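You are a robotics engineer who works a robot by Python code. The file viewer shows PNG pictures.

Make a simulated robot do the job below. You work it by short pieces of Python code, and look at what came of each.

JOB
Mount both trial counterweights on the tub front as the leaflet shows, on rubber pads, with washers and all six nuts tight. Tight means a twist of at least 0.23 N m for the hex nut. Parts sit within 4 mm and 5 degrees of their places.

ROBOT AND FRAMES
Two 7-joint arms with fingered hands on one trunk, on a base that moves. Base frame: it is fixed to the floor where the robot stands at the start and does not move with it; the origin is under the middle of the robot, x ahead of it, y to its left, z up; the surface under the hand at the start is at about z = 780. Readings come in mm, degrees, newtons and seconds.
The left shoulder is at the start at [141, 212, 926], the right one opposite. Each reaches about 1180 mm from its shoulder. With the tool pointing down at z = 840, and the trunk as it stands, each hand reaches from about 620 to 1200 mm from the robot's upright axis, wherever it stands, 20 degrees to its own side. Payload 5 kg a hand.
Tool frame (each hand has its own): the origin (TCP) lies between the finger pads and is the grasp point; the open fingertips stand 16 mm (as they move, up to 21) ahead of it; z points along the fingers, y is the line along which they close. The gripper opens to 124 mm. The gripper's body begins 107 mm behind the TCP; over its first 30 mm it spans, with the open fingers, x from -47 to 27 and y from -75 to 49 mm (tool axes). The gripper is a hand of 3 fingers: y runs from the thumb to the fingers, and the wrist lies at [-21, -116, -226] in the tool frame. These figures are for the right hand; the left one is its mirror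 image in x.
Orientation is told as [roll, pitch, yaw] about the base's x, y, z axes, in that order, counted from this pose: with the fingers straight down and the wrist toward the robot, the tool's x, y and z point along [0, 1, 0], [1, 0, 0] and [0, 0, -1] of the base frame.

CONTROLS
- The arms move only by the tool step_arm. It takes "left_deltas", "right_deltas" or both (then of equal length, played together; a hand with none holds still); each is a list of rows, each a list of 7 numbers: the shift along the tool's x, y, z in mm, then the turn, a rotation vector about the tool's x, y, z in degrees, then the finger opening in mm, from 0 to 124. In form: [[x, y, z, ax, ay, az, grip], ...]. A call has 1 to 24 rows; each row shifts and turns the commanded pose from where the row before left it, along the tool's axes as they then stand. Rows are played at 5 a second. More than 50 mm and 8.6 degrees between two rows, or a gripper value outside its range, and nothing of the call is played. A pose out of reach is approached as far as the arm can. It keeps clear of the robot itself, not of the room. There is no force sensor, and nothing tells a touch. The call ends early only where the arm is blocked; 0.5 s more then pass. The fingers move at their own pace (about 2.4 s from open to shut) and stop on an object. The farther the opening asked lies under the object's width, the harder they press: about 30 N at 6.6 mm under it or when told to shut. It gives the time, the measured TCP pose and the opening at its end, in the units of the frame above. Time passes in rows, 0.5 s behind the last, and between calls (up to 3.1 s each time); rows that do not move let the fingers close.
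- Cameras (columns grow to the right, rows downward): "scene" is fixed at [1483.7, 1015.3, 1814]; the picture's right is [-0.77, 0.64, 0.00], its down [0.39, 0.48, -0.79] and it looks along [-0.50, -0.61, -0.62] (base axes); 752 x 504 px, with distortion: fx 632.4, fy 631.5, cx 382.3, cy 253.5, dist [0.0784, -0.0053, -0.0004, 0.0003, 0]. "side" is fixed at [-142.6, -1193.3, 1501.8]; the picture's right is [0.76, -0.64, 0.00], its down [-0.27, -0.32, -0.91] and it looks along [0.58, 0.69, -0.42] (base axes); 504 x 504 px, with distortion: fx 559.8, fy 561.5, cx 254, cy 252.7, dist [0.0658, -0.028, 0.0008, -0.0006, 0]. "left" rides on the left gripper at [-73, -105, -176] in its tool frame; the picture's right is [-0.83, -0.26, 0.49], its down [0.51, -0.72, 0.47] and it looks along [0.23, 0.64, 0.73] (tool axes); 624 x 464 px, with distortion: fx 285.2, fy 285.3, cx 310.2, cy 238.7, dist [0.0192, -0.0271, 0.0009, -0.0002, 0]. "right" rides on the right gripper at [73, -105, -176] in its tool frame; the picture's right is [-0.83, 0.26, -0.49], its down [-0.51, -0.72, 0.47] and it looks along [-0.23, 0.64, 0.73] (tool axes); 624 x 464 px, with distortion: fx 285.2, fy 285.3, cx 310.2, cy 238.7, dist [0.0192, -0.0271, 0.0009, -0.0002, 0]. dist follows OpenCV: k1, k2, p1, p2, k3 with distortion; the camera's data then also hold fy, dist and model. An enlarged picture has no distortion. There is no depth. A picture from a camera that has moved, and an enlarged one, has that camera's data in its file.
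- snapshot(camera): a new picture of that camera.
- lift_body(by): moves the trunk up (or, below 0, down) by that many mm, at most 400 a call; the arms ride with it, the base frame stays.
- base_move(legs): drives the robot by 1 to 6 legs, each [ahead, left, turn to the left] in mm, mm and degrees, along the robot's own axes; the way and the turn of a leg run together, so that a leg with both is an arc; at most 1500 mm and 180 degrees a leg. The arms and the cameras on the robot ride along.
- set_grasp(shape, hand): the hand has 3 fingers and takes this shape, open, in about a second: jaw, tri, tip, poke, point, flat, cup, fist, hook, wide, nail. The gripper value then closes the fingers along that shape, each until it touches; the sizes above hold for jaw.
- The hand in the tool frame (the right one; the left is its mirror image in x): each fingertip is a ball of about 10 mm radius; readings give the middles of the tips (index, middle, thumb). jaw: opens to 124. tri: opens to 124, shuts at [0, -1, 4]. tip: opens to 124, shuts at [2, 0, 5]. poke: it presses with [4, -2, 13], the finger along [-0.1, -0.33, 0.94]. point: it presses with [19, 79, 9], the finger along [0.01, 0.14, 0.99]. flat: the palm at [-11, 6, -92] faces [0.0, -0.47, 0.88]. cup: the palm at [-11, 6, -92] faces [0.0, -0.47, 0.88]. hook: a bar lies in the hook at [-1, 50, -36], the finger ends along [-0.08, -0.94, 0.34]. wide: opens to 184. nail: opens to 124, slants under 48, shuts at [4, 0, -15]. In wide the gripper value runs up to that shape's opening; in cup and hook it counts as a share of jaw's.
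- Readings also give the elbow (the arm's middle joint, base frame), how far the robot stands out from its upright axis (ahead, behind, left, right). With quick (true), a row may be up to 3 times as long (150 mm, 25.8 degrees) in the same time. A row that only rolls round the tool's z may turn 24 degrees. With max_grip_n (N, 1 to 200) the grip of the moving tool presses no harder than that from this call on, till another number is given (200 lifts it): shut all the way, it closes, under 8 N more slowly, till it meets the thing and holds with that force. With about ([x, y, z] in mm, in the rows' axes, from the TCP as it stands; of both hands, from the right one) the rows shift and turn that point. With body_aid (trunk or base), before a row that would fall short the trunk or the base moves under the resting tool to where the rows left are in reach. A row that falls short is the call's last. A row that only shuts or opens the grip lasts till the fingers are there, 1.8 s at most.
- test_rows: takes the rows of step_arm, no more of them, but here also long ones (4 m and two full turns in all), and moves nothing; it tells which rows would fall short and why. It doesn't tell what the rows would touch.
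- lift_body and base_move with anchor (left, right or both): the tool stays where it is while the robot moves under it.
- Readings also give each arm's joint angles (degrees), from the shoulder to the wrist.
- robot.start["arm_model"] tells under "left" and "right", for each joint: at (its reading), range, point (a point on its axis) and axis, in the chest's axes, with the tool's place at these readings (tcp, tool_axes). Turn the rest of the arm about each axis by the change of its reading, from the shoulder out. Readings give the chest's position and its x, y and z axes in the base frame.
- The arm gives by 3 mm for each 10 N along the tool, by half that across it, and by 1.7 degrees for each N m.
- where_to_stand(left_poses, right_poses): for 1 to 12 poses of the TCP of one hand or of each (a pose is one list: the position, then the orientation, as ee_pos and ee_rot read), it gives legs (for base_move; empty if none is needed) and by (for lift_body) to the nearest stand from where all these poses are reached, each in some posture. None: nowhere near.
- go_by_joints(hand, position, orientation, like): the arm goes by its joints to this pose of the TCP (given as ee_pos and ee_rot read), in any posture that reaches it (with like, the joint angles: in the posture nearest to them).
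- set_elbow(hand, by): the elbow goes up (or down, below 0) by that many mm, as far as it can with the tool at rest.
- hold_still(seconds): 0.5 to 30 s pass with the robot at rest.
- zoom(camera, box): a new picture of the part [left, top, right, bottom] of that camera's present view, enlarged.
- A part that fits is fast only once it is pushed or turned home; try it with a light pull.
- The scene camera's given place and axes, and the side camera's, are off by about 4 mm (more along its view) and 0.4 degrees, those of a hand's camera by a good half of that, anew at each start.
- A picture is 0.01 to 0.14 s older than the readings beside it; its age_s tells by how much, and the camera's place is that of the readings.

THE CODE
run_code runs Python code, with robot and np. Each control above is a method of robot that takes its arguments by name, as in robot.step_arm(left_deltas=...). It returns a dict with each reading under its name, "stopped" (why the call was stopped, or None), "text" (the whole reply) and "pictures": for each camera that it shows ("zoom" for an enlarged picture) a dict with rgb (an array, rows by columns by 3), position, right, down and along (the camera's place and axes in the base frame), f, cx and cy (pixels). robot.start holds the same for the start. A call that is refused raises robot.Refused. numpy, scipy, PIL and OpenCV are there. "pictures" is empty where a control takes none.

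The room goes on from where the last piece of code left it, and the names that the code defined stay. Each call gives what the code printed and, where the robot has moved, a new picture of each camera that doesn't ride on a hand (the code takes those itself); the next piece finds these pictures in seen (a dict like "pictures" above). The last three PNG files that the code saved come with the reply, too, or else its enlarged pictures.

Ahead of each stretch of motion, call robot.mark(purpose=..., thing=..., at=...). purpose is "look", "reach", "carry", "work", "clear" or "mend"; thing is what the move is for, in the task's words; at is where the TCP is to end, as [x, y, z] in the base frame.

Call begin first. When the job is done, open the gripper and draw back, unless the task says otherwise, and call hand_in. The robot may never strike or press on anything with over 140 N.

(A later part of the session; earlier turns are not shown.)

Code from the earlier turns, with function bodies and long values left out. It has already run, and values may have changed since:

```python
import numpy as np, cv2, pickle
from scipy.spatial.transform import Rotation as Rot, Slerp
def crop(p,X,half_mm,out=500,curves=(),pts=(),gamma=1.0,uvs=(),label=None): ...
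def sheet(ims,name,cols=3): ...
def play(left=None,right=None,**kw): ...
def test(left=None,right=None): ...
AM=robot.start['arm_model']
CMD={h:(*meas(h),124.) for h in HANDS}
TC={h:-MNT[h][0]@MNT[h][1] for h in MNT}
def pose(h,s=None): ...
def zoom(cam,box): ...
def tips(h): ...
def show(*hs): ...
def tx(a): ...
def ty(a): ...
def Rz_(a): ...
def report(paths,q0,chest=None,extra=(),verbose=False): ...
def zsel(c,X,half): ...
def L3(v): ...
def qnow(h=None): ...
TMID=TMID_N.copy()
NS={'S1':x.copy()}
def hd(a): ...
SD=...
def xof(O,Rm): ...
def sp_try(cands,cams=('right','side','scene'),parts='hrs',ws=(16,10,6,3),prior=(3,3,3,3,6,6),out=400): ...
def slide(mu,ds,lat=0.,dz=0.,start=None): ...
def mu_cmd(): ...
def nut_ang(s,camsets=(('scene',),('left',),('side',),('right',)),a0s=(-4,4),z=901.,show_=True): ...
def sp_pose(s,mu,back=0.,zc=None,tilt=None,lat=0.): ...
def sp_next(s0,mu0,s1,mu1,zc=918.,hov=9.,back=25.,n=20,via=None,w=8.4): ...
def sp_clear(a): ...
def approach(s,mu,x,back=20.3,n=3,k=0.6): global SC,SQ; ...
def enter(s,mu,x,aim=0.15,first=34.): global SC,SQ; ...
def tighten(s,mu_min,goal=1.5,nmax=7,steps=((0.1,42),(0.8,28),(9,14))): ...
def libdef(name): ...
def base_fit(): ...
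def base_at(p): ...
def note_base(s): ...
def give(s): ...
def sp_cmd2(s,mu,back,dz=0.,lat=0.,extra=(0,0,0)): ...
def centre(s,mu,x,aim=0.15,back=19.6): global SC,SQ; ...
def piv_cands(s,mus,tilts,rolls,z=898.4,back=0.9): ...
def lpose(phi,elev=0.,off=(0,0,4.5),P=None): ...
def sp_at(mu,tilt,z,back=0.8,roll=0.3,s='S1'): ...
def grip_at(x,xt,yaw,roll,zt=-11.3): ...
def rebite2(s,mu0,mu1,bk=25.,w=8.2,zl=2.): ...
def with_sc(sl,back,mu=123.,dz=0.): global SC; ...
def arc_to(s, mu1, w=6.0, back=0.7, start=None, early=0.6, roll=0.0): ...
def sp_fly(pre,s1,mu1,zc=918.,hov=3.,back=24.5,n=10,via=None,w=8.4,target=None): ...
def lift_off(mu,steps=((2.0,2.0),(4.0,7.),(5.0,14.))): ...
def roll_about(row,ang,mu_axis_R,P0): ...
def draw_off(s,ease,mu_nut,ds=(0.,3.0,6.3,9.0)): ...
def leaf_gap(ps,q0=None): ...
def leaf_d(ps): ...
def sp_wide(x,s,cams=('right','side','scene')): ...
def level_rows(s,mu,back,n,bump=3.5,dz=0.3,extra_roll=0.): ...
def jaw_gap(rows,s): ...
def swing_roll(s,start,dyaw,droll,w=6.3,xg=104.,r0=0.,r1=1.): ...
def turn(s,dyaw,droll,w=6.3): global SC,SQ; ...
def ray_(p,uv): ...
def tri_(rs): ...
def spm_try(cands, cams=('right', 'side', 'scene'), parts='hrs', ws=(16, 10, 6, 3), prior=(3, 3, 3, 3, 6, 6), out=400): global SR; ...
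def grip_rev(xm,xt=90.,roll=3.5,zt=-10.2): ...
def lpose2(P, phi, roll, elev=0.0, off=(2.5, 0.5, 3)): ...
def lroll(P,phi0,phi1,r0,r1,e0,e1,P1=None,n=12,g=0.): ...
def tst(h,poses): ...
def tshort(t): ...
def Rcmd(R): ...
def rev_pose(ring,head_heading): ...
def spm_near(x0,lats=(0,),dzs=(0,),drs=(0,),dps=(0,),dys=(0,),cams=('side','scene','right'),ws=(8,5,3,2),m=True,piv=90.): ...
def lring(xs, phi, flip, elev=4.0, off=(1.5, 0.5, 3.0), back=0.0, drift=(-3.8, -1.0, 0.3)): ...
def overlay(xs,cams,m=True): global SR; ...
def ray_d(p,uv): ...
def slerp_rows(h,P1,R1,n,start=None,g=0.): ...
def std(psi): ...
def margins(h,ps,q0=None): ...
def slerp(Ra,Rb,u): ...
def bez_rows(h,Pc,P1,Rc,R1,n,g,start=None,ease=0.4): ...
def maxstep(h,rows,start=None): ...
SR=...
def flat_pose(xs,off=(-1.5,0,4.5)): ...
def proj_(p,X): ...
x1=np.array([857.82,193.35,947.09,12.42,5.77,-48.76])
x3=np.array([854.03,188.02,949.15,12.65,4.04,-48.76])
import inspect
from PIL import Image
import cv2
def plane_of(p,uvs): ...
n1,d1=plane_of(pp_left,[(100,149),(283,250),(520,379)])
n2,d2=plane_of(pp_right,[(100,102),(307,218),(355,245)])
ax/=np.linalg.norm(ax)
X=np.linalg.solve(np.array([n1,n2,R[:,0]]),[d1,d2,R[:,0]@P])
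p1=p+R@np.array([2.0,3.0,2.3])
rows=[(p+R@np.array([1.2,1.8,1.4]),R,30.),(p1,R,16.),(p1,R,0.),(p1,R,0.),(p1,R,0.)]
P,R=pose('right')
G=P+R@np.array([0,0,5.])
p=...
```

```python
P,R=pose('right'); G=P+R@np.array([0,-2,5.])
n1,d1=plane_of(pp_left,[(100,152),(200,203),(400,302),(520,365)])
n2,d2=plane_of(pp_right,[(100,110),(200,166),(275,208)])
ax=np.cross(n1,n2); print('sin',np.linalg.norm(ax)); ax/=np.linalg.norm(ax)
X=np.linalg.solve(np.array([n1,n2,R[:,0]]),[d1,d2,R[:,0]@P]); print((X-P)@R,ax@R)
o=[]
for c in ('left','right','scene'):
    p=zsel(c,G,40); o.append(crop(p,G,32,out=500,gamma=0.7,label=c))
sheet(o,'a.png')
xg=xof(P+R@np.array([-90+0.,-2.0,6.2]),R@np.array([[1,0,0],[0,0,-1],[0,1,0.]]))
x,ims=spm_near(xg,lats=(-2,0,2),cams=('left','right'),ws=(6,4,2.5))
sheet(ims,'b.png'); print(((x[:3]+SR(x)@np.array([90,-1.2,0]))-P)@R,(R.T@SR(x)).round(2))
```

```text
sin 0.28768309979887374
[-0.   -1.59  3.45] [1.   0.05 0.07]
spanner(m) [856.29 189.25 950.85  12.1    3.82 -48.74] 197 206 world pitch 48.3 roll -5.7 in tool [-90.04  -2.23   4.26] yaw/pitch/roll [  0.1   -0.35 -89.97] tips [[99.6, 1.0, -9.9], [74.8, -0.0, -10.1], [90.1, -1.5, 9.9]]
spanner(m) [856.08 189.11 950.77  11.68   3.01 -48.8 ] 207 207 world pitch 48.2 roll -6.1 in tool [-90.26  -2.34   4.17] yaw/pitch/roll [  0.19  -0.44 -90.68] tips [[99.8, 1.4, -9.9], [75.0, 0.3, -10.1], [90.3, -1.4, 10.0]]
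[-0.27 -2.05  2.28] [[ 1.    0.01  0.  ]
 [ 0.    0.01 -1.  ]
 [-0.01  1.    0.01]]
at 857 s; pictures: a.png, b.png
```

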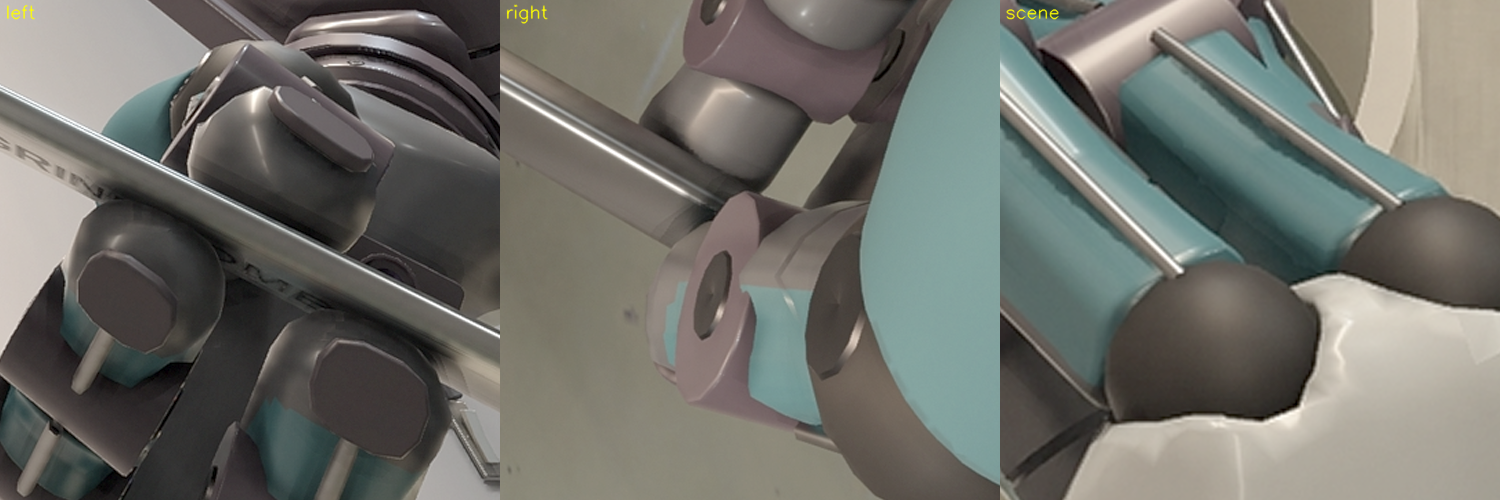

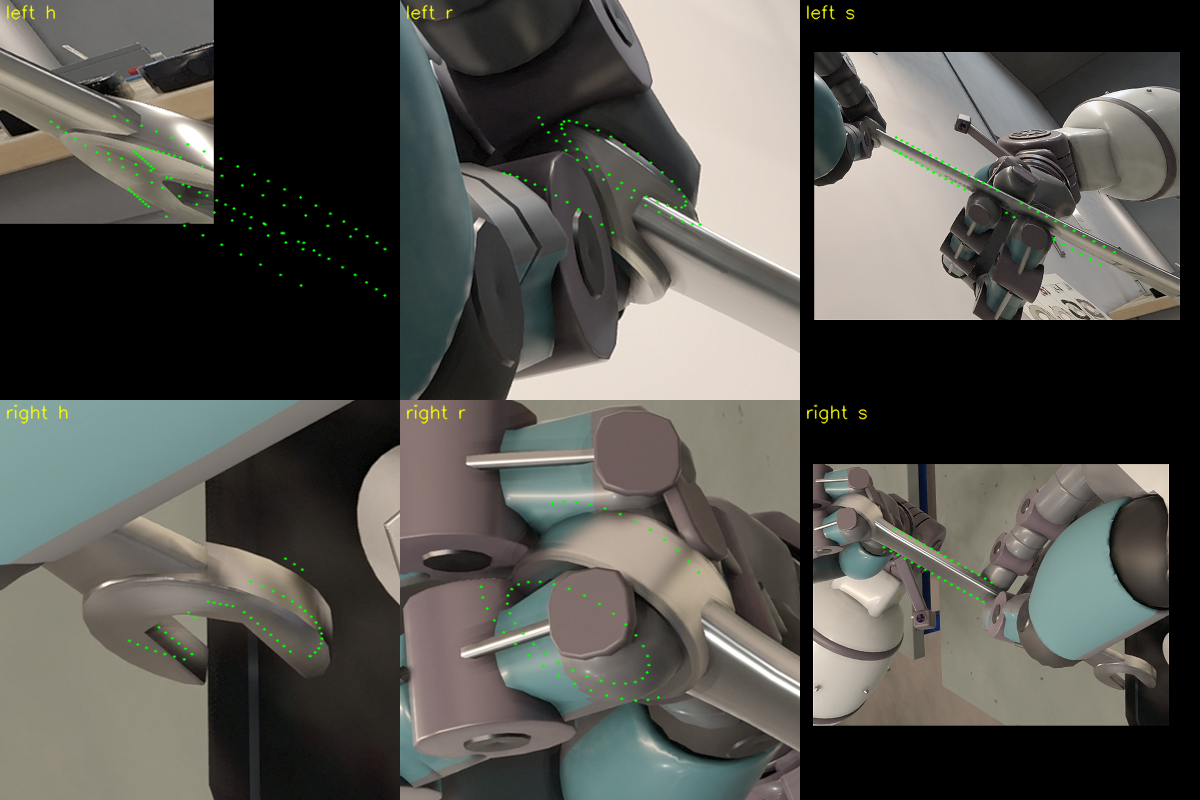

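```python
xh=x.copy()
Pl,Rl=pose('left'); 
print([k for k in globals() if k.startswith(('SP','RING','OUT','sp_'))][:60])
Rs=SR(xh)
print('spanner axes in left tool',(Rl.T@Rs).round(2))
for sx in (170,175,180,185): print(sx,((xh[:3]+Rs@np.array([sx,0,0]))-Pl)@Rl)
for k in ('SD','UV','SX','CN','MO','JP','QN'):
    v=globals()[k]
    try: print(k,type(v),np.shape(v), np.round(v,2) if np.size(v)<12 else '')
    except Exception as e: print(k,type(v), list(v)[:8] if hasattr(v,'__iter__') else v)
```

```text
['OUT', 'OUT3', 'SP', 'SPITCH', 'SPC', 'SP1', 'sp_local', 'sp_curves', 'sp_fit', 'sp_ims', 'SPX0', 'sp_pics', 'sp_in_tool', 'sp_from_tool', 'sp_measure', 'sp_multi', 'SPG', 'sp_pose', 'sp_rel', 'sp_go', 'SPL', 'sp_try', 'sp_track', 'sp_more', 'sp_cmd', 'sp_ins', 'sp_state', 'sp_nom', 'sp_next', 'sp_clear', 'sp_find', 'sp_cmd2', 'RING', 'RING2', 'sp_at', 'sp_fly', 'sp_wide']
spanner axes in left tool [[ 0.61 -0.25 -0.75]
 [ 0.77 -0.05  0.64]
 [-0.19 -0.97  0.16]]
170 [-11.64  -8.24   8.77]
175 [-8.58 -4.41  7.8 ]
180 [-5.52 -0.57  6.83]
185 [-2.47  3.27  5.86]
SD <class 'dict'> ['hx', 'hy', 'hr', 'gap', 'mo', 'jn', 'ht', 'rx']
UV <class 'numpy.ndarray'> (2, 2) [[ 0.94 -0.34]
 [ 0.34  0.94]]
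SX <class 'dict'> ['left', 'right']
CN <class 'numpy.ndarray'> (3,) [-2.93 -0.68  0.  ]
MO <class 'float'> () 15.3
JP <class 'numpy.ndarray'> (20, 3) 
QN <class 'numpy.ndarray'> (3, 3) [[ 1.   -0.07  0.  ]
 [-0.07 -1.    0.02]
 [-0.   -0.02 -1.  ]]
at 857 s; pictures: none, as the robot has not moved
```

```python
print(SD)
pl,Rlc,_=CMD['left']; piv=pl+Rlc@np.array([-1.,2,4])
def lrel(rolls,gs,dx,dz):
    o=[]
    for a,g,ddx,ddz in zip(rolls,gs,dx,dz):
        Rr=Rot.from_rotvec(np.radians(a)*Rlc[:,2]).as_matrix(); Rn=Rr@Rlc
        o.append((piv+Rr@(pl-piv)+Rn@np.array([ddx,0,ddz])+np.array([-4.9,-1.1,0.6])*0,Rn,float(g)))
    return o
for sg in (1,):
    a=lrel([5,12,19,24,26,26,26],[0,0,4,14,26,40,50],[0,0,0,1,2,2,2],[0,0,0,0,0,-4,-22])
    print(margins('left',a))
    print(test(left=a)[:200])
    print(report({'left':a,'right':[CMD['right']]*len(a)},{'left':qnow('left'),'right':qnow('right')}))
print(AM['left']['range'])
```

```text
{'hx': np.float64(0.5729654236375208), 'hy': np.float64(-0.10157134691806745), 'hr': np.float64(18.77638045114136), 'gap': np.float64(8.739684208287287), 'mo': np.float64(15.316811400378919), 'jn': np.float64(0.11891155498452718), 'ht': np.float64(3.0568293436314127), 'rx': np.float64(187.7439259007726), 'ry': np.float64(-0.6764185870373529), 'ro': np.float64(13.417671332258365), 'ri': np.float64(9.6123907757601), 'rt': np.float64(5.433486637802726), 'w0': np.float64(8.977402881278152), 'w1': np.float64(7.537789741827395), 'y0': np.float64(1.9134854724968642), 'y1': np.float64(0.13972000774999171)}
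(np.float64(20.210394237088508), 5, np.float64(3.655467187632482), np.float64(1.0743918946260278e-10), array([ 101.73,   39.17,  -94.64,   57.83, -143.79,  -90.29, -145.95]))
every row is in reach
left fingertips at the last pose, as now bent (base frame): [[975.0, 247.0, 1086.0], [996.0, 248.0, 1091.0], [988.0, 249.0, 1086.0]]
 | left margin 20 (j5) room 116 dq 3.7 err 0.0 end [102, 39, -95, 58, -144, -90, -146] | right margin 34 (j5) room 125 dq 0.4 err 0.0 end [102, 34, -81, 81, 129, -48, 58] | gap 163
[[-66.0, 170.0], [-23.0, 147.0], [-147.0, 147.0], [2.0, 144.0], [-164.0, 164.0], [-115.0, 115.0], [-172.0, 172.0]]
at 857 s; pictures: scene, side
```

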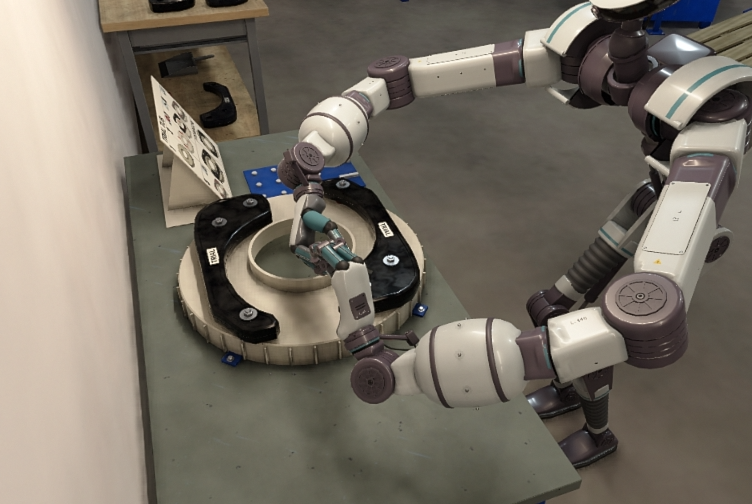

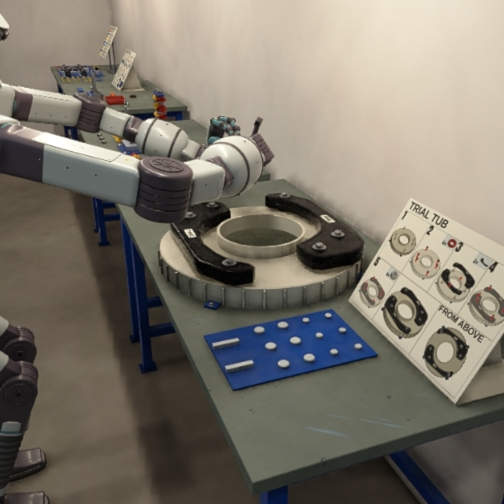

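```python
piv=pl+Rlc@np.array([-1.,3.5,5])
a=lrel([5,12,19,25,28,29,29,29],[0,0,3,12,24,36,48,52],[0,0,0,0.5,1.5,2,2,2],[0,0,0,0,0,-3,-18,-45])
print(test(left=a)[:100])
robot.mark(purpose='mend',thing='spanner',at=L3(a[-1][0]))
r=play(left=a); show('left','right')
P,R=pose('right'); G=P+R@np.array([0,-2,5.])
xg=xof(P+R@np.array([-90.2,-2.3,4.5]),R@np.array([[1,0,0],[0,0,-1],[0,1,0.]]))
x,ims=spm_near(xg,lats=(-2,0,2),dys=(-4,0,4),cams=('left','right','scene'),ws=(8,5,2.5))
sheet(ims,'b.png'); print(((x[:3]+SR(x)@np.array([90,-1.2,0]))-P)@R,(R.T@SR(x)).round(2))
```

```text
every row is in reach
left fingertips at the last pose, as now bent (base frame): [[978.0, 270.0, 10
left p [ 985.4  272.9 1082.6] rpy [ 97.6 -61.4 168. ] dp [-4.54 -0.8  -0.61] dr [ 0.29 -0.12 -0.15] g 36.1 tips [[-8.2, 28.8, 4.9], [15.3, 29.2, 5.1], [-0.4, -28.4, 4.1]] q [101, 41, -93, 58, -147, -92, -147] elb [723.0, 708.0, 1118.0]
right p [ 915.9  202.3 1018.1] rpy [82.1 40.9  4.5] dp [-0.7   1.55 -0.18] dr [-0.   -0.08 -0.09] g 0.3 tips [[9.5, 7.9, 4.7], [-14.5, 8.8, 5.0], [0.1, -12.0, 2.2]] q [102, 34, -81, 82, 129, -47, 58] elb [446.0, -204.0, 1123.0]
stop 328 t 858.9 chest [196.9, 360.2, 1240.3] base [142.7, 379.5, -18.7]
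spanner(m) [856.49 181.74 952.09  15.32   3.21 -49.38] 295 382 world pitch 48.1 roll -8.8 in tool [-91.    -2.78  -3.39] yaw/pitch/roll [ -0.24   3.22 -90.63] tips [[100.7, 2.6, -11.1], [76.8, 4.2, -11.9], [91.3, 0.4, 8.8]]
spanner(m) [856.26 181.77 952.01  15.26   3.52 -49.32] 290 373 world pitch 48.2 roll -8.5 in tool [-91.2   -2.91  -3.31] yaw/pitch/roll [ -0.25   3.03 -90.36] tips [[100.9, 2.7, -11.2], [77.0, 4.3, -12.0], [91.5, 0.6, 8.7]]
[-1.26 -3.31  0.25] [[ 1.   -0.05 -0.  ]
 [-0.    0.01 -1.  ]
 [ 0.05  1.    0.01]]
at 859 s; pictures: scene, side, b.png
```

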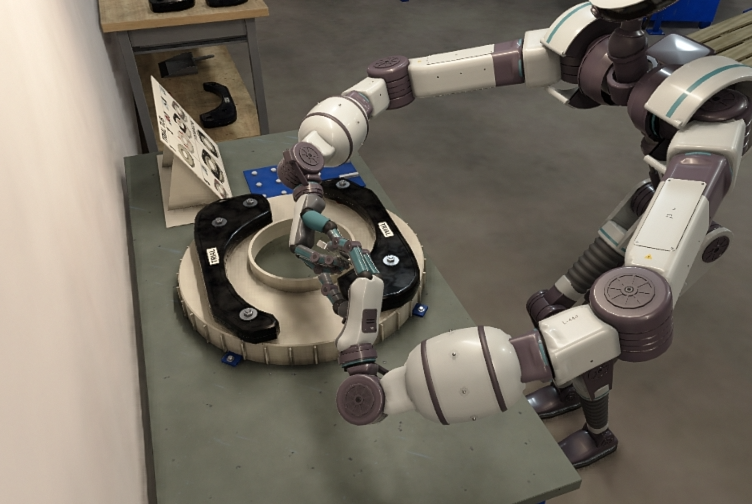

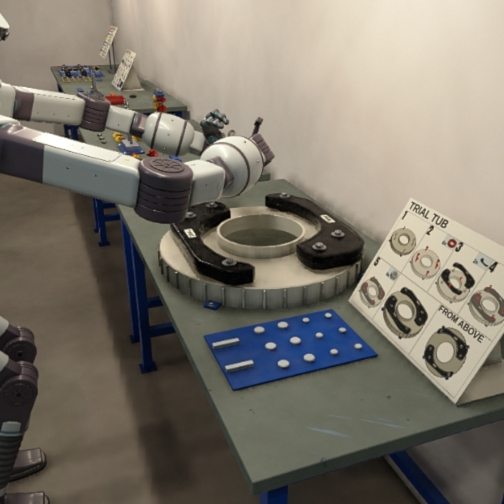

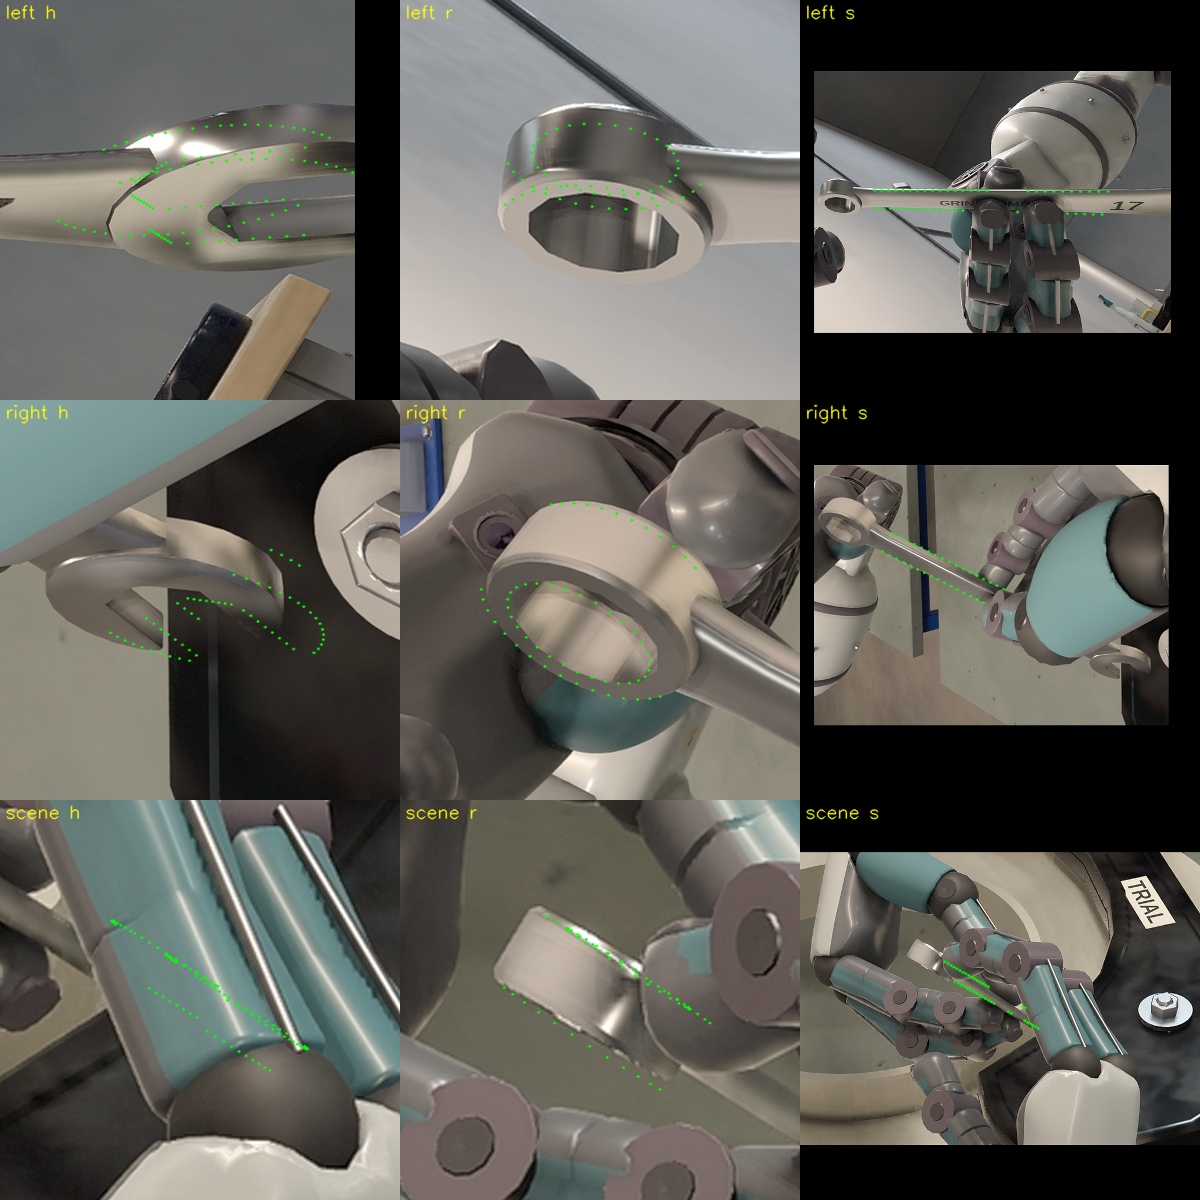

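```python
best=[]
c=[]
for dx in (-3,0,3,6):
  for dy in (-5,0,5):
    for l in (-2,1.5):
        Rq=R@np.array([[1,0,0],[0,0,-1],[0,1,0.]])@Rz_(dy); pv=P+R@np.array([dx,-2,3.5+l]); c.append(xof(pv-Rq@np.array([90,-1.2,0]),Rq))
x,ims=spm_try(c,cams=('right','scene'),ws=(12,8,5,3),prior=(4,4,4,4,4,6))
x,ims=spm_try([x],cams=('right','scene'),ws=(4,2.5,2),prior=(4,4,4,4,4,6))
sheet(ims,'b.png'); print(((x[:3]+SR(x)@np.array([90,-1.2,0]))-P)@R,(R.T@SR(x)).round(3))
p=zsel('scene',np.array([1060,-90,889.]),190); 
pts=[np.r_[np.array([1060,-112])+hd(71)[:2]*s_,889.1] for s_ in np.arange(-110,111,10)]
im=p['rgb'].copy(); im=(255*(im/255.)**0.6).astype(np.uint8)
for q in pts:
    u=proj_(p,q); cv2.circle(im,(int(u[0]),int(u[1])),2,(0,255,0),-1)
Image.fromarray(im).save('a.png')
```

```text
spanner(m) [854.38 190.41 949.87  10.12  -0.27 -50.19] 162 258 world pitch 49.1 roll -8.0 in tool [-92.37  -2.41   5.7 ] yaw/pitch/roll [ -0.49  -0.54 -93.79] tips [[101.8, 0.7, -11.2], [77.8, 0.8, -11.8], [92.6, -3.2, 8.6]]
spanner(m) [854.37 190.43 949.85  10.13  -0.12 -50.18] 172 250 world pitch 49.1 roll -7.9 in tool [-92.39  -2.4    5.72] yaw/pitch/roll [ -0.51  -0.59 -93.66] tips [[101.8, 0.7, -11.2], [77.8, 0.8, -11.9], [92.6, -3.1, 8.6]]
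[-2.41 -3.28  3.6 ] [[ 1.    0.01 -0.01]
 [-0.01  0.06 -1.  ]
 [-0.01  1.    0.06]]
at 859 s; pictures: b.png, a.png
```

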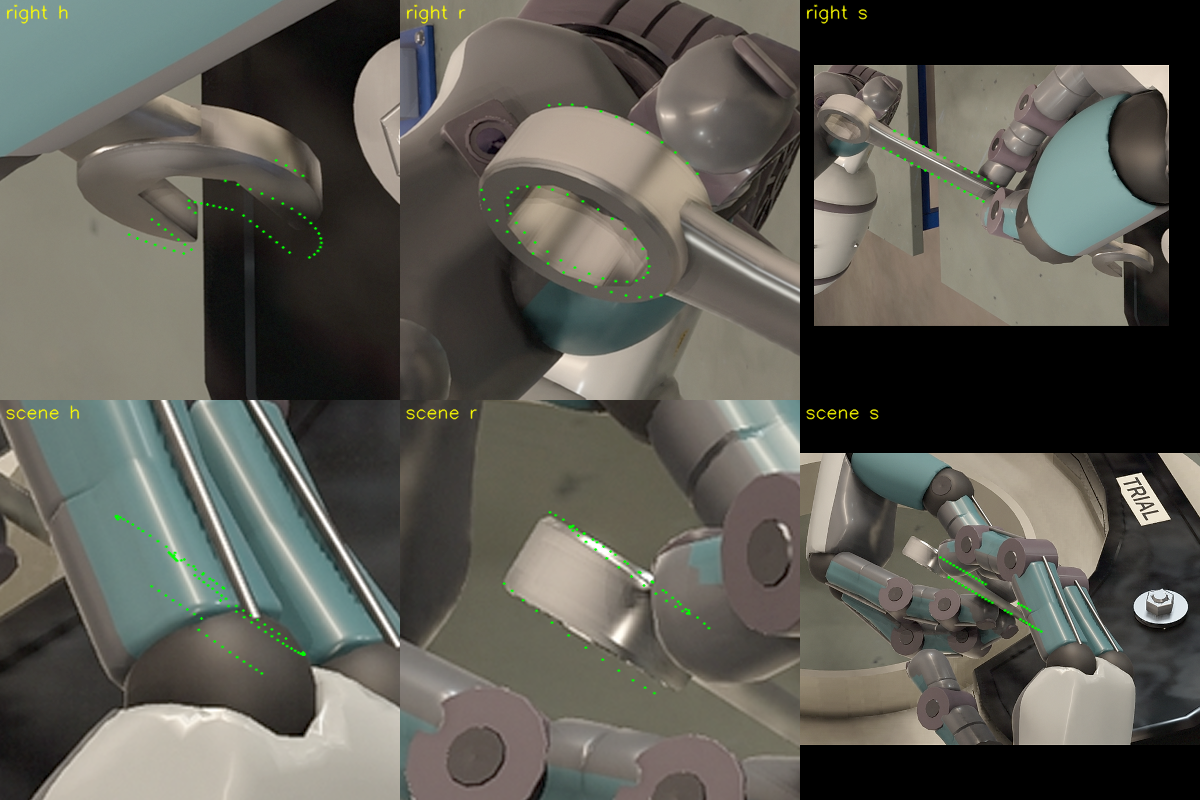

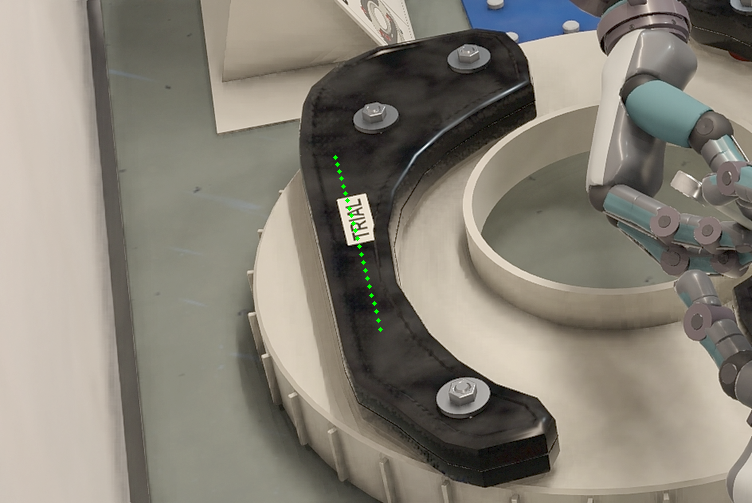

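```python
def ortho(p,c,a,half=(130,70),z=889.1,k=4):
    u=np.arange(-half[0],half[0],1/k); v=np.arange(half[1],-half[1],-1/k); U,V=np.meshgrid(u,v)
    X=np.r_[c,z]+U[...,None]*hd(a)+V[...,None]*hd(a-90); uv=proj_(p,X).astype(np.float32)
    im=cv2.remap(p['rgb'],uv[...,0],uv[...,1],cv2.INTER_CUBIC); im=(255*(im/255.)**0.55).astype(np.uint8).copy()
    for vv in range(-60,61,20):
        y=int((half[1]-vv)*k); cv2.line(im,(0,y),(14,y),(255,255,0),1); cv2.putText(im,str(vv),(16,y+4),0,0.4,(255,255,0))
    for uu in range(-120,121,20):
        x_=int((half[0]+uu)*k); cv2.circle(im,(x_,int(half[1]*k)),2,(0,255,0),-1); cv2.putText(im,str(uu),(x_-8,12),0,0.4,(255,255,0))
    return im
c0=np.array([1060,-112.])
ims=[ortho(zsel(c,np.r_[c0,889.],150),c0,71) for c in ('scene','side')]
Image.fromarray(np.vstack(ims)).save('a.png')
```

```text
at 859 s; pictures: a.png
```

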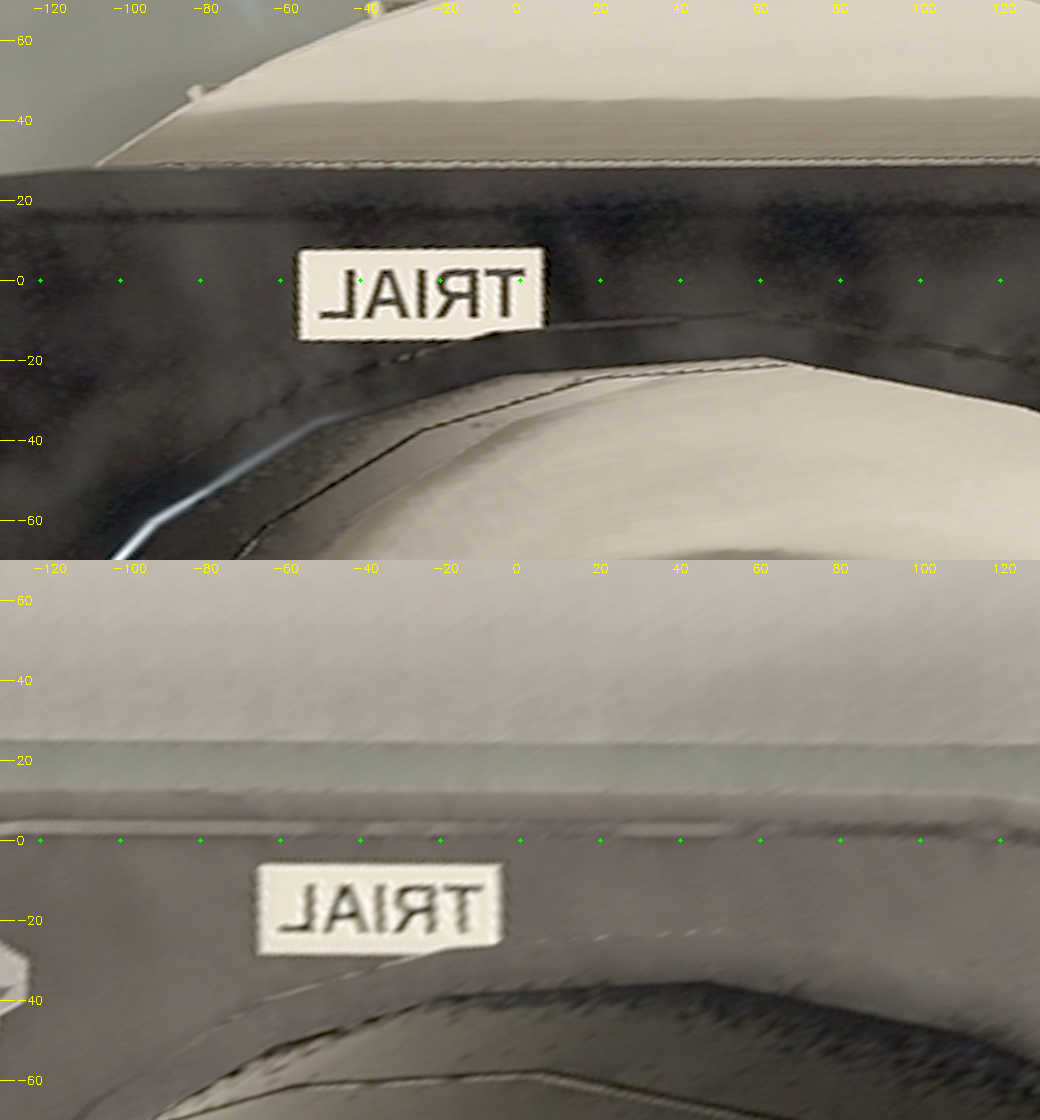

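```python
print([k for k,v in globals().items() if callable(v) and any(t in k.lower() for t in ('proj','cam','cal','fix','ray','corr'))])
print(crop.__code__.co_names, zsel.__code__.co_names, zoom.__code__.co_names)
p=zsel('side',np.r_[c0,889.],150); print({k:(np.round(v,3) if k!='rgb' and not isinstance(v,str) and v is not None else '') for k,v in p.items()})
o=[]
for c in ('scene','side'):
    for s in ('S2','S1'):
        X=np.r_[NS[s][:2],902.5]; p=zsel(c,X,40); im=p['rgb'].copy(); u=proj_(p,X); cv2.circle(im,(int(u[0]),int(u[1])),4,(0,255,0),-1); o.append(cv2.resize(im,(400,400)))
sheet(o,'a.png',cols=4)
```

```text
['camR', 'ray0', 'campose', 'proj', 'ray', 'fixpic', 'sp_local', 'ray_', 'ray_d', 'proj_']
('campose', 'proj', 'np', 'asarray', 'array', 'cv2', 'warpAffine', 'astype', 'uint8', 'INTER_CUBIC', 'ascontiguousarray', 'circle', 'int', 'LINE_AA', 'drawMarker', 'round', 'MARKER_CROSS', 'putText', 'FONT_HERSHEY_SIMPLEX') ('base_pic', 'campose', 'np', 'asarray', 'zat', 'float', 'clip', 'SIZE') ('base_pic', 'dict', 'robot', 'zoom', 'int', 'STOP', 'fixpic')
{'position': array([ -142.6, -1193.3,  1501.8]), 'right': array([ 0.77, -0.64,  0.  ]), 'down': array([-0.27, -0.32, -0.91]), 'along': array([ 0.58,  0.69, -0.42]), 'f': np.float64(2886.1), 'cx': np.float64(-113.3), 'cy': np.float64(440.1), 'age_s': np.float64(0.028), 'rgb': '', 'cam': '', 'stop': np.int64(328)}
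at 859 s; pictures: a.png
```

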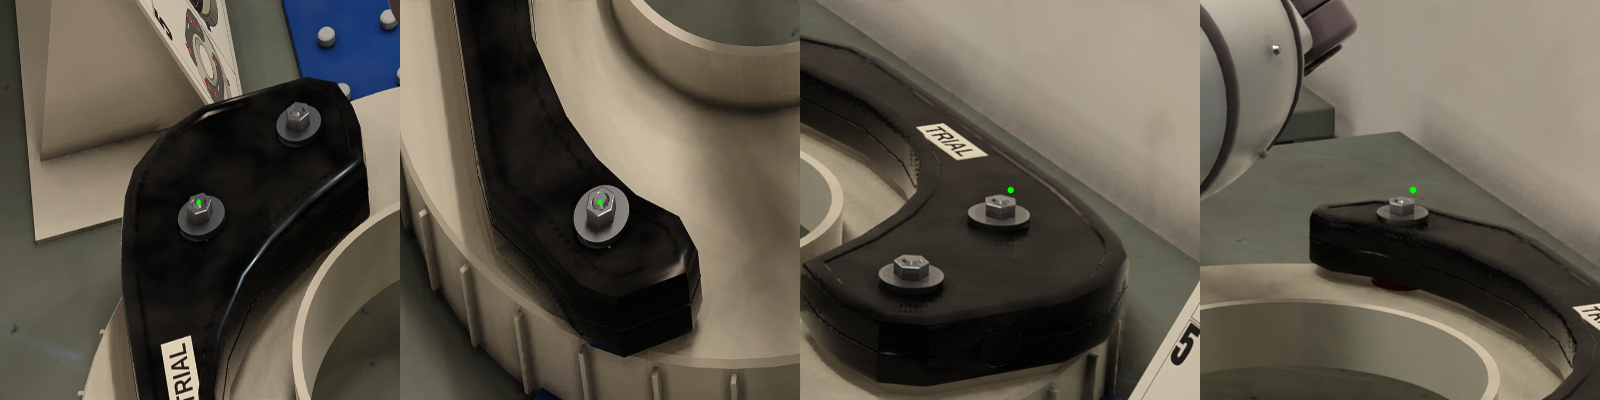

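```python
def lay_pose(h=15.6,u=-8.,v=6.2,lean=35.,psi=-21.4,pitch=0.9,k=np.array([0,-2.4,3.6])):
    Rh=np.c_[hd(psi+90),np.cos(np.radians(lean))*hd(psi)+np.sin(np.radians(lean))*np.array([0,0,1.]),np.sin(np.radians(lean))*hd(psi)-np.cos(np.radians(lean))*np.array([0,0,1.])]
    Rh=Rot.from_rotvec(-np.radians(pitch)*hd(psi)).as_matrix()@Rh
    G=np.r_[c0,889.1+h]+u*hd(71)+v*hd(-19); P1=G-Rh@k
    return P1-base_at(P1),Rcmd(Rh)
P1,R1=lay_pose(h=15.6+8); print(P1,R1[:,0],base_at(P1))
p,Rc,_=CMD['right']
print('angle',np.degrees(Rot.from_matrix(R1@Rc.T).magnitude()))
n=19
Pc=np.array([1010,-60,1060.])
rr=bez_rows('right',Pc,P1,slerp(Rc,R1,0.75),R1,n,0.)
print(maxstep('right',rr))
pl,Rlc,_=CMD['left']
Rl1=Rot.from_rotvec(np.radians(-100)*Rlc[:,2]).as_matrix()@Rlc
ll=bez_rows('left',pl-150*Rlc[:,2],np.array([975,520,1050.]),slerp(Rlc,Rl1,0.3),Rl1,n,52.)
print(maxstep('left',ll))
print(report({'left':ll,'right':rr},{'left':qnow('left'),'right':qnow('right')}))
print(test(left=ll,right=rr)[:300])
# spanner ends along the way
for q in rr:
    hd_=q[0]+q[1]@np.array([-92,-2.4,4]); rg_=q[0]+q[1]@np.array([96,-2.4,4]); print(q[0].round(),hd_.round(),rg_.round())
```

```text
[1062.75 -123.08  918.34] [ 0.37  0.93 -0.01] [ 0.45  1.59 -1.32]
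angle 108.76985061580979
(np.float64(6.6), np.float64(27.0))
(np.float64(6.2), np.float64(20.8))
 | left margin 18 (j5) room 96 dq 5.4 err 0.0 end [104, 77, -105, 92, -126, -48, -74] | right margin 36 (j5) room 73 dq 9.5 err 0.0 end [112, 35, -105, 78, 6, -45, 98] | gap 220
every row is in reach
left fingertips at the last pose, as now bent (base frame): [[1001.0, 512.0, 1070.0], [1008.0, 510.0, 1047.0], [938.0, 517.0, 1040.0]]
right fingertips at the last pose, as now bent (base frame): [[1075.0, -115.0, 917.0], [1066.0, -139.0, 918.0], [1054.0, -118.0, 908.0]]
[ 920.  192. 1020.] [860. 175. 951.] [ 977.  216. 1093.]
[ 926.  175. 1022.] [869. 154. 953.] [ 980.  205. 1095.]
[ 933.  155. 1024.] [879. 128. 955.] [ 984.  192. 1097.]
[ 941.  135. 1026.] [890. 102. 957.] [ 989.  178. 1097.]
[ 949.  114. 1027.] [901.  75. 959.] [ 994.  164. 1096.]
[ 956.   94. 1028.] [911.  49. 962.] [ 999.  150. 1094.]
[ 964.   74. 1027.] [922.  23. 964.] [1004.  135. 1089.]
[ 972.   55. 1026.] [932.  -2. 966.] [1010.  121. 1084.]
[ 980.   34. 1024.] [942. -28. 968.] [1017.  106. 1077.]
[ 988.   15. 1021.] [952. -52. 969.] [1023.   92. 1068.]
[ 997.   -4. 1016.] [962. -76. 970.] [1031.   76. 1057.]
[1005.  -23. 1010.] [972. -98. 969.] [1038.   61. 1045.]
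[1015.  -42. 1002.] [ 982. -121.  967.] [1047.   44. 1029.]
[1024.  -60.  992.] [ 991. -142.  963.] [1056.   28. 1012.]
[1033.  -77.  979.] [1001. -161.  957.] [1066.   12.  993.]
[1042.  -94.  963.] [1010. -179.  948.] [1076.   -4.  970.]
[1052. -109.  944.] [1020. -195.  934.] [1087.  -20.  944.]
[1060. -119.  926.] [1026. -205.  921.] [1095.  -30.  922.]
[1063. -123.  918.] [1029. -209.  915.] [1098.  -34.  912.]
at 859 s; pictures: scene, side
```

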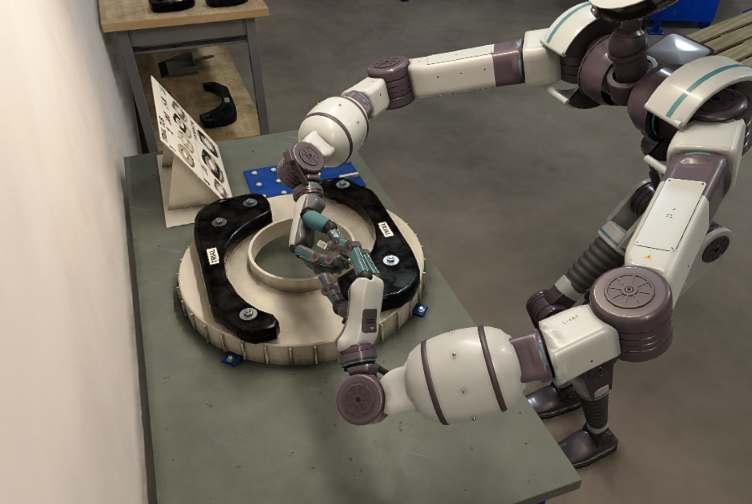

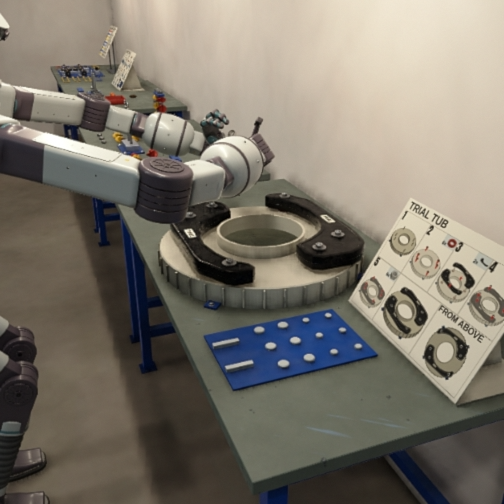

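```python
robot.mark(purpose='mend',thing='spanner',at=L3(rr[-1][0]))
r=play(left=ll,right=rr); show('left','right')
P,R=pose('right')
c=[]
for dx in (-4,-1,2):
  for dy in (-4,0,4):
    for dr in (-6,0,6):
        Rq=R@np.array([[1,0,0],[0,0,1],[0,-1,0.]])@Rz_(dy)@tx(dr); pv=P+R@np.array([dx,-2.4,3.6]); c.append(xof(pv-Rq@np.array([90,1.2,0]),Rq))
x,ims=sp_try(c,cams=('right','scene','side'),ws=(12,8,5,3),prior=(4,4,4,4,4,6))
x,ims=sp_try([x],cams=('right','scene','side'),ws=(4,2.5,2),prior=(4,4,4,4,4,6))
sheet(ims,'b.png'); print(((x[:3]+SR(x)@np.array([90,1.2,0]))-P)@R,(R.T@SR(x)).round(3))
```

```text
left p [ 971.3  518.1 1049.5] rpy [-93.9 -18.4  -4.1] dp [-3.73 -1.93 -0.47] dr [ 0.2  -0.18 -0.16] g 51.3 tips [[-8.2, 35.9, 5.0], [15.7, 36.8, 4.8], [-0.2, -37.0, 3.7]] q [105, 77, -106, 93, -126, -48, -75] elb [556.0, 950.0, 1190.0]
right p [1062.4 -121.8  918.1] rpy [ -1.2 -35.  -20.7] dp [-0.32  1.23 -0.24] dr [-0.11  0.11  0.19] g 0.2 tips [[9.5, 7.9, 4.7], [-15.9, 8.8, 5.0], [0.1, -12.0, 2.2]] q [112, 34, -106, 78, 6, -45, 98] elb [459.0, -209.0, 1184.0]
stop 329 t 863.5 chest [197.6, 360.0, 1240.9] base [142.7, 379.4, -18.7]
spanner [1031.13 -204.7   914.51   67.64   19.3    50.99] 216 365 world pitch -1.3 roll 54.5 in tool [-88.49  -2.04   4.74] yaw/pitch/roll [ 0.02  0.49 89.55] tips [[98.0, 0.8, 9.9], [72.6, 0.3, 10.8], [88.6, 3.4, -10.0]]
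spanner [1031.05 -204.67  914.54   67.62   19.24   50.83] 214 351 world pitch -1.3 roll 54.3 in tool [-88.5   -2.09   4.67] yaw/pitch/roll [ 0.03  0.5  89.37] tips [[98.0, 0.7, 9.9], [72.6, 0.2, 10.9], [88.6, 3.4, -9.9]]
[ 1.51 -2.05  4.26] [[ 1.    0.01 -0.  ]
 [ 0.   -0.01  1.  ]
 [ 0.01 -1.   -0.01]]
at 864 s; pictures: scene, side, b.png
```

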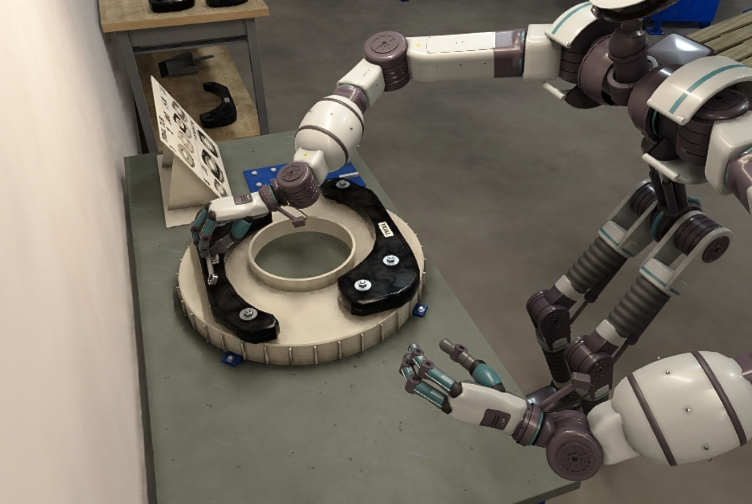

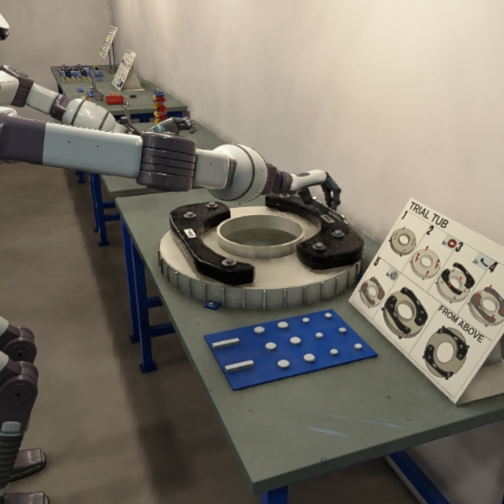

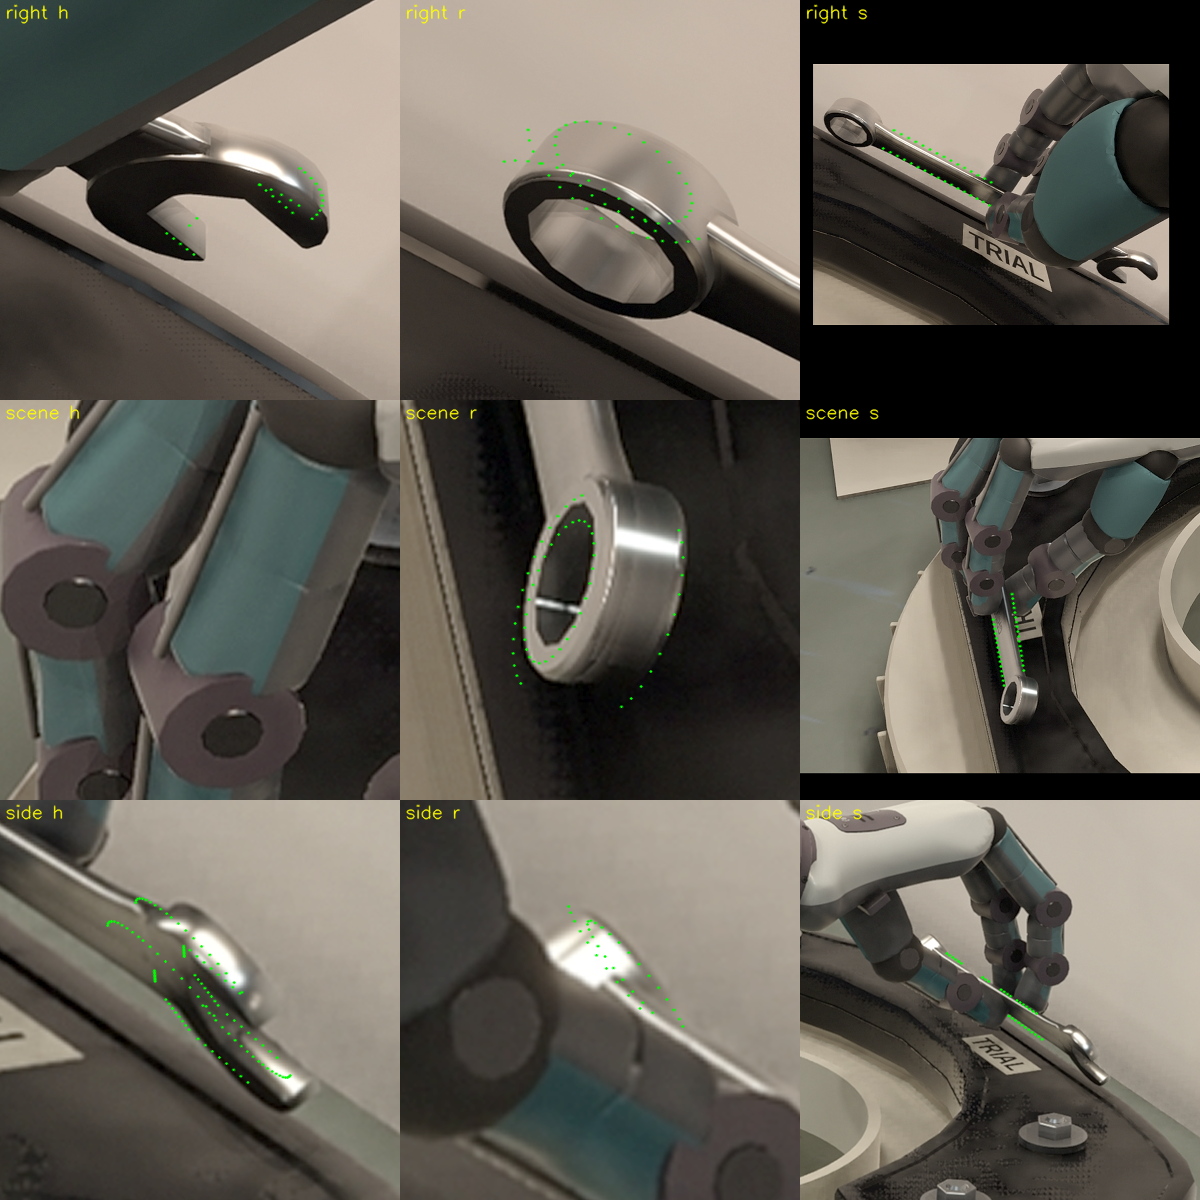

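```python
p,Rc,_=CMD['right']; f=hd(-21.4)
seq=[(-4.5,0,0),(-7.2,0,0),(-7.2,0,0),(-6.2,-1,8),(-4.7,1,12),(-3.7,5,16),(-2.0,10,20),(-0.5,15,24),(1.5,19,26),(8,20.5,28)]
a=[(p+np.array([0,0,dz])-b*f,Rc,float(g)) for dz,b,g in seq]
xe=np.array([1019.9,-204.3,892.2,67.7,0,0])
Pg,Rg,Qg=grip_at(xe,91,-3,2.5,-10.5); print(Pg,Rg.round(2))
Ph=Pg+np.array([0,0,42.])
b=bez_rows('right',a[-1][0]+np.array([0,0,24.]),Ph-base_at(Ph),slerp(Rc,Rcmd(Rg),0.35),Rcmd(Rg),6,34.,start=a[-1],ease=0.7)
print(maxstep('right',a+b)); 
for q in a+b:
    th=q[0]+q[1]@np.array([0,-max(12,q[2]/2+10.5),2.5]); print(q[0].round(1),'thumb',th.round(1))
print(test(right=a+b)[:100])
```

```text
[1052.6  -123.39  881.73] [[ 0.43  0.9   0.04]
 [ 0.9  -0.43 -0.02]
 [ 0.    0.05 -1.  ]]
(np.float64(6.9), np.float64(7.3))
[1062.8 -123.1  913.8] thumb [1054.9 -120.1  904.9]
[1062.8 -123.1  911.1] thumb [1054.9 -120.1  902.2]
[1062.8 -123.1  911.1] thumb [1054.9 -120.1  902.2]
[1063.7 -123.4  912.1] thumb [1053.9 -119.7  901.8]
[1061.8 -122.7  913.6] thumb [1050.5 -118.4  902.1]
[1058.1 -121.3  914.6] thumb [1045.3 -116.4  902. ]
[1053.4 -119.4  916.3] thumb [1039.1 -114.   902.5]
[1048.8 -117.6  917.8] thumb [1032.9 -111.6  902.9]
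[1045.1 -116.1  919.8] thumb [1028.4 -109.8  904.3]
[1043.7 -115.6  926.3] thumb [1026.3 -109.   910.2]
[1044.  -115.9  933.6] thumb [1023.1 -107.6  917.5]
[1044.9 -117.   937.5] thumb [1022.9 -107.8  923.6]
[1046.7 -118.9  937.5] thumb [1023.4 -108.7  926.5]
[1048.8 -121.3  933.7] thumb [1024.8 -110.3  925.8]
[1050.7 -123.3  929.2] thumb [1026.2 -111.8  923.6]
[1052.1 -125.   925. ] thumb [1027.5 -113.1  921.2]
every row is in reach
right fingertips at the last pose, as now bent (base frame): [[1063.0, -117.0,
at 864 s; pictures: scene, side
```

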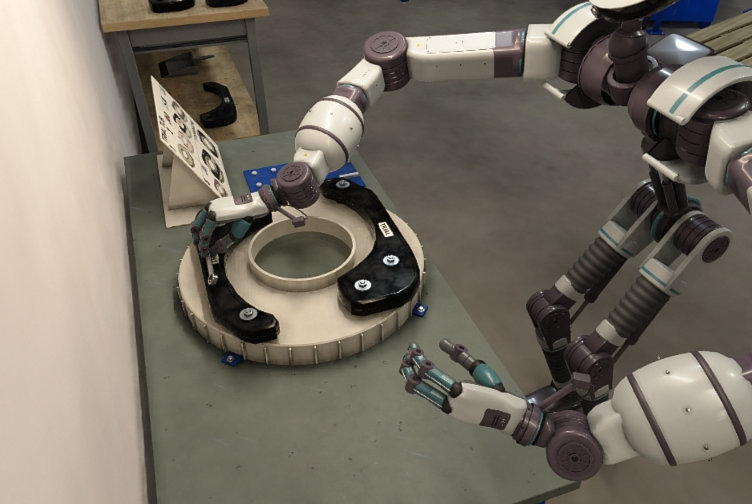

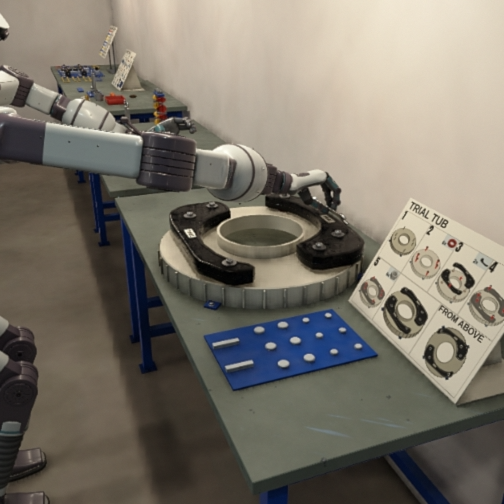

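```python
Ph=Pg+np.array([0,0,52.])
b=bez_rows('right',a[-1][0]+np.array([0,0,12.]),Ph-base_at(Ph),slerp(Rc,Rcmd(Rg),0.4),Rcmd(Rg),6,40.,start=a[-1],ease=0.7)
print(maxstep('right',a+b),test(right=a+b)[:30])
robot.mark(purpose='mend',thing='spanner',at=L3(b[-1][0]))
r=play(right=a+b); show('right')
c=[xe+np.array([*(l*hd(-22)[:2]),0,dy,0,0]) for l in (-8,-4,0,4,8) for dy in (-3,0,3)]
x,ims=sp_try(c,cams=('right','scene','side'),ws=(12,8,5,3),prior=(5,5,1,4,1,1))
x,ims=sp_try([x],cams=('right','scene','side'),ws=(4,2.5,2),prior=(4,4,2,4,2,2))
sheet(ims,'b.png')
```

```text
(np.float64(6.8), np.float64(6.7)) every row is in reach
right fi
right p [1051.1 -122.8  932.8] rpy [  0.3  -2.8 -25.4] dp [-0.98  2.19 -2.24] dr [ 0.09 -0.13  0.36] g 40.4 tips [[8.3, 29.2, 5.3], [-15.5, 29.1, 5.0], [-0.2, -30.5, 2.7]] q [122, 27, -110, 63, 69, -49, 57] elb [501.0, -166.0, 1251.0]
stop 330 t 867.9 chest [196.5, 359.7, 1239.6] base [142.7, 379.4, -18.7]
spanner [1030.63 -209.54  890.7    65.41   -3.34   -9.29] 157 263 world pitch 0.8 roll -9.8 in tool [-87.4   16.67  42.45] yaw/pitch/roll [-0.86 -0.55 -7.08] tips [[95.9, -18.3, 34.2], [72.1, -17.9, 34.8], [88.3, 40.7, 44.3]]
spanner [1030.6  -209.49  890.52   65.39   -3.15   -9.18] 167 262 world pitch 1.0 roll -9.7 in tool [-87.37  16.62  42.64] yaw/pitch/roll [-0.84 -0.68 -6.89] tips [[95.9, -18.2, 34.3], [72.1, -17.9, 34.9], [88.3, 40.8, 44.1]]
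at 868 s; pictures: scene, side, b.png
```

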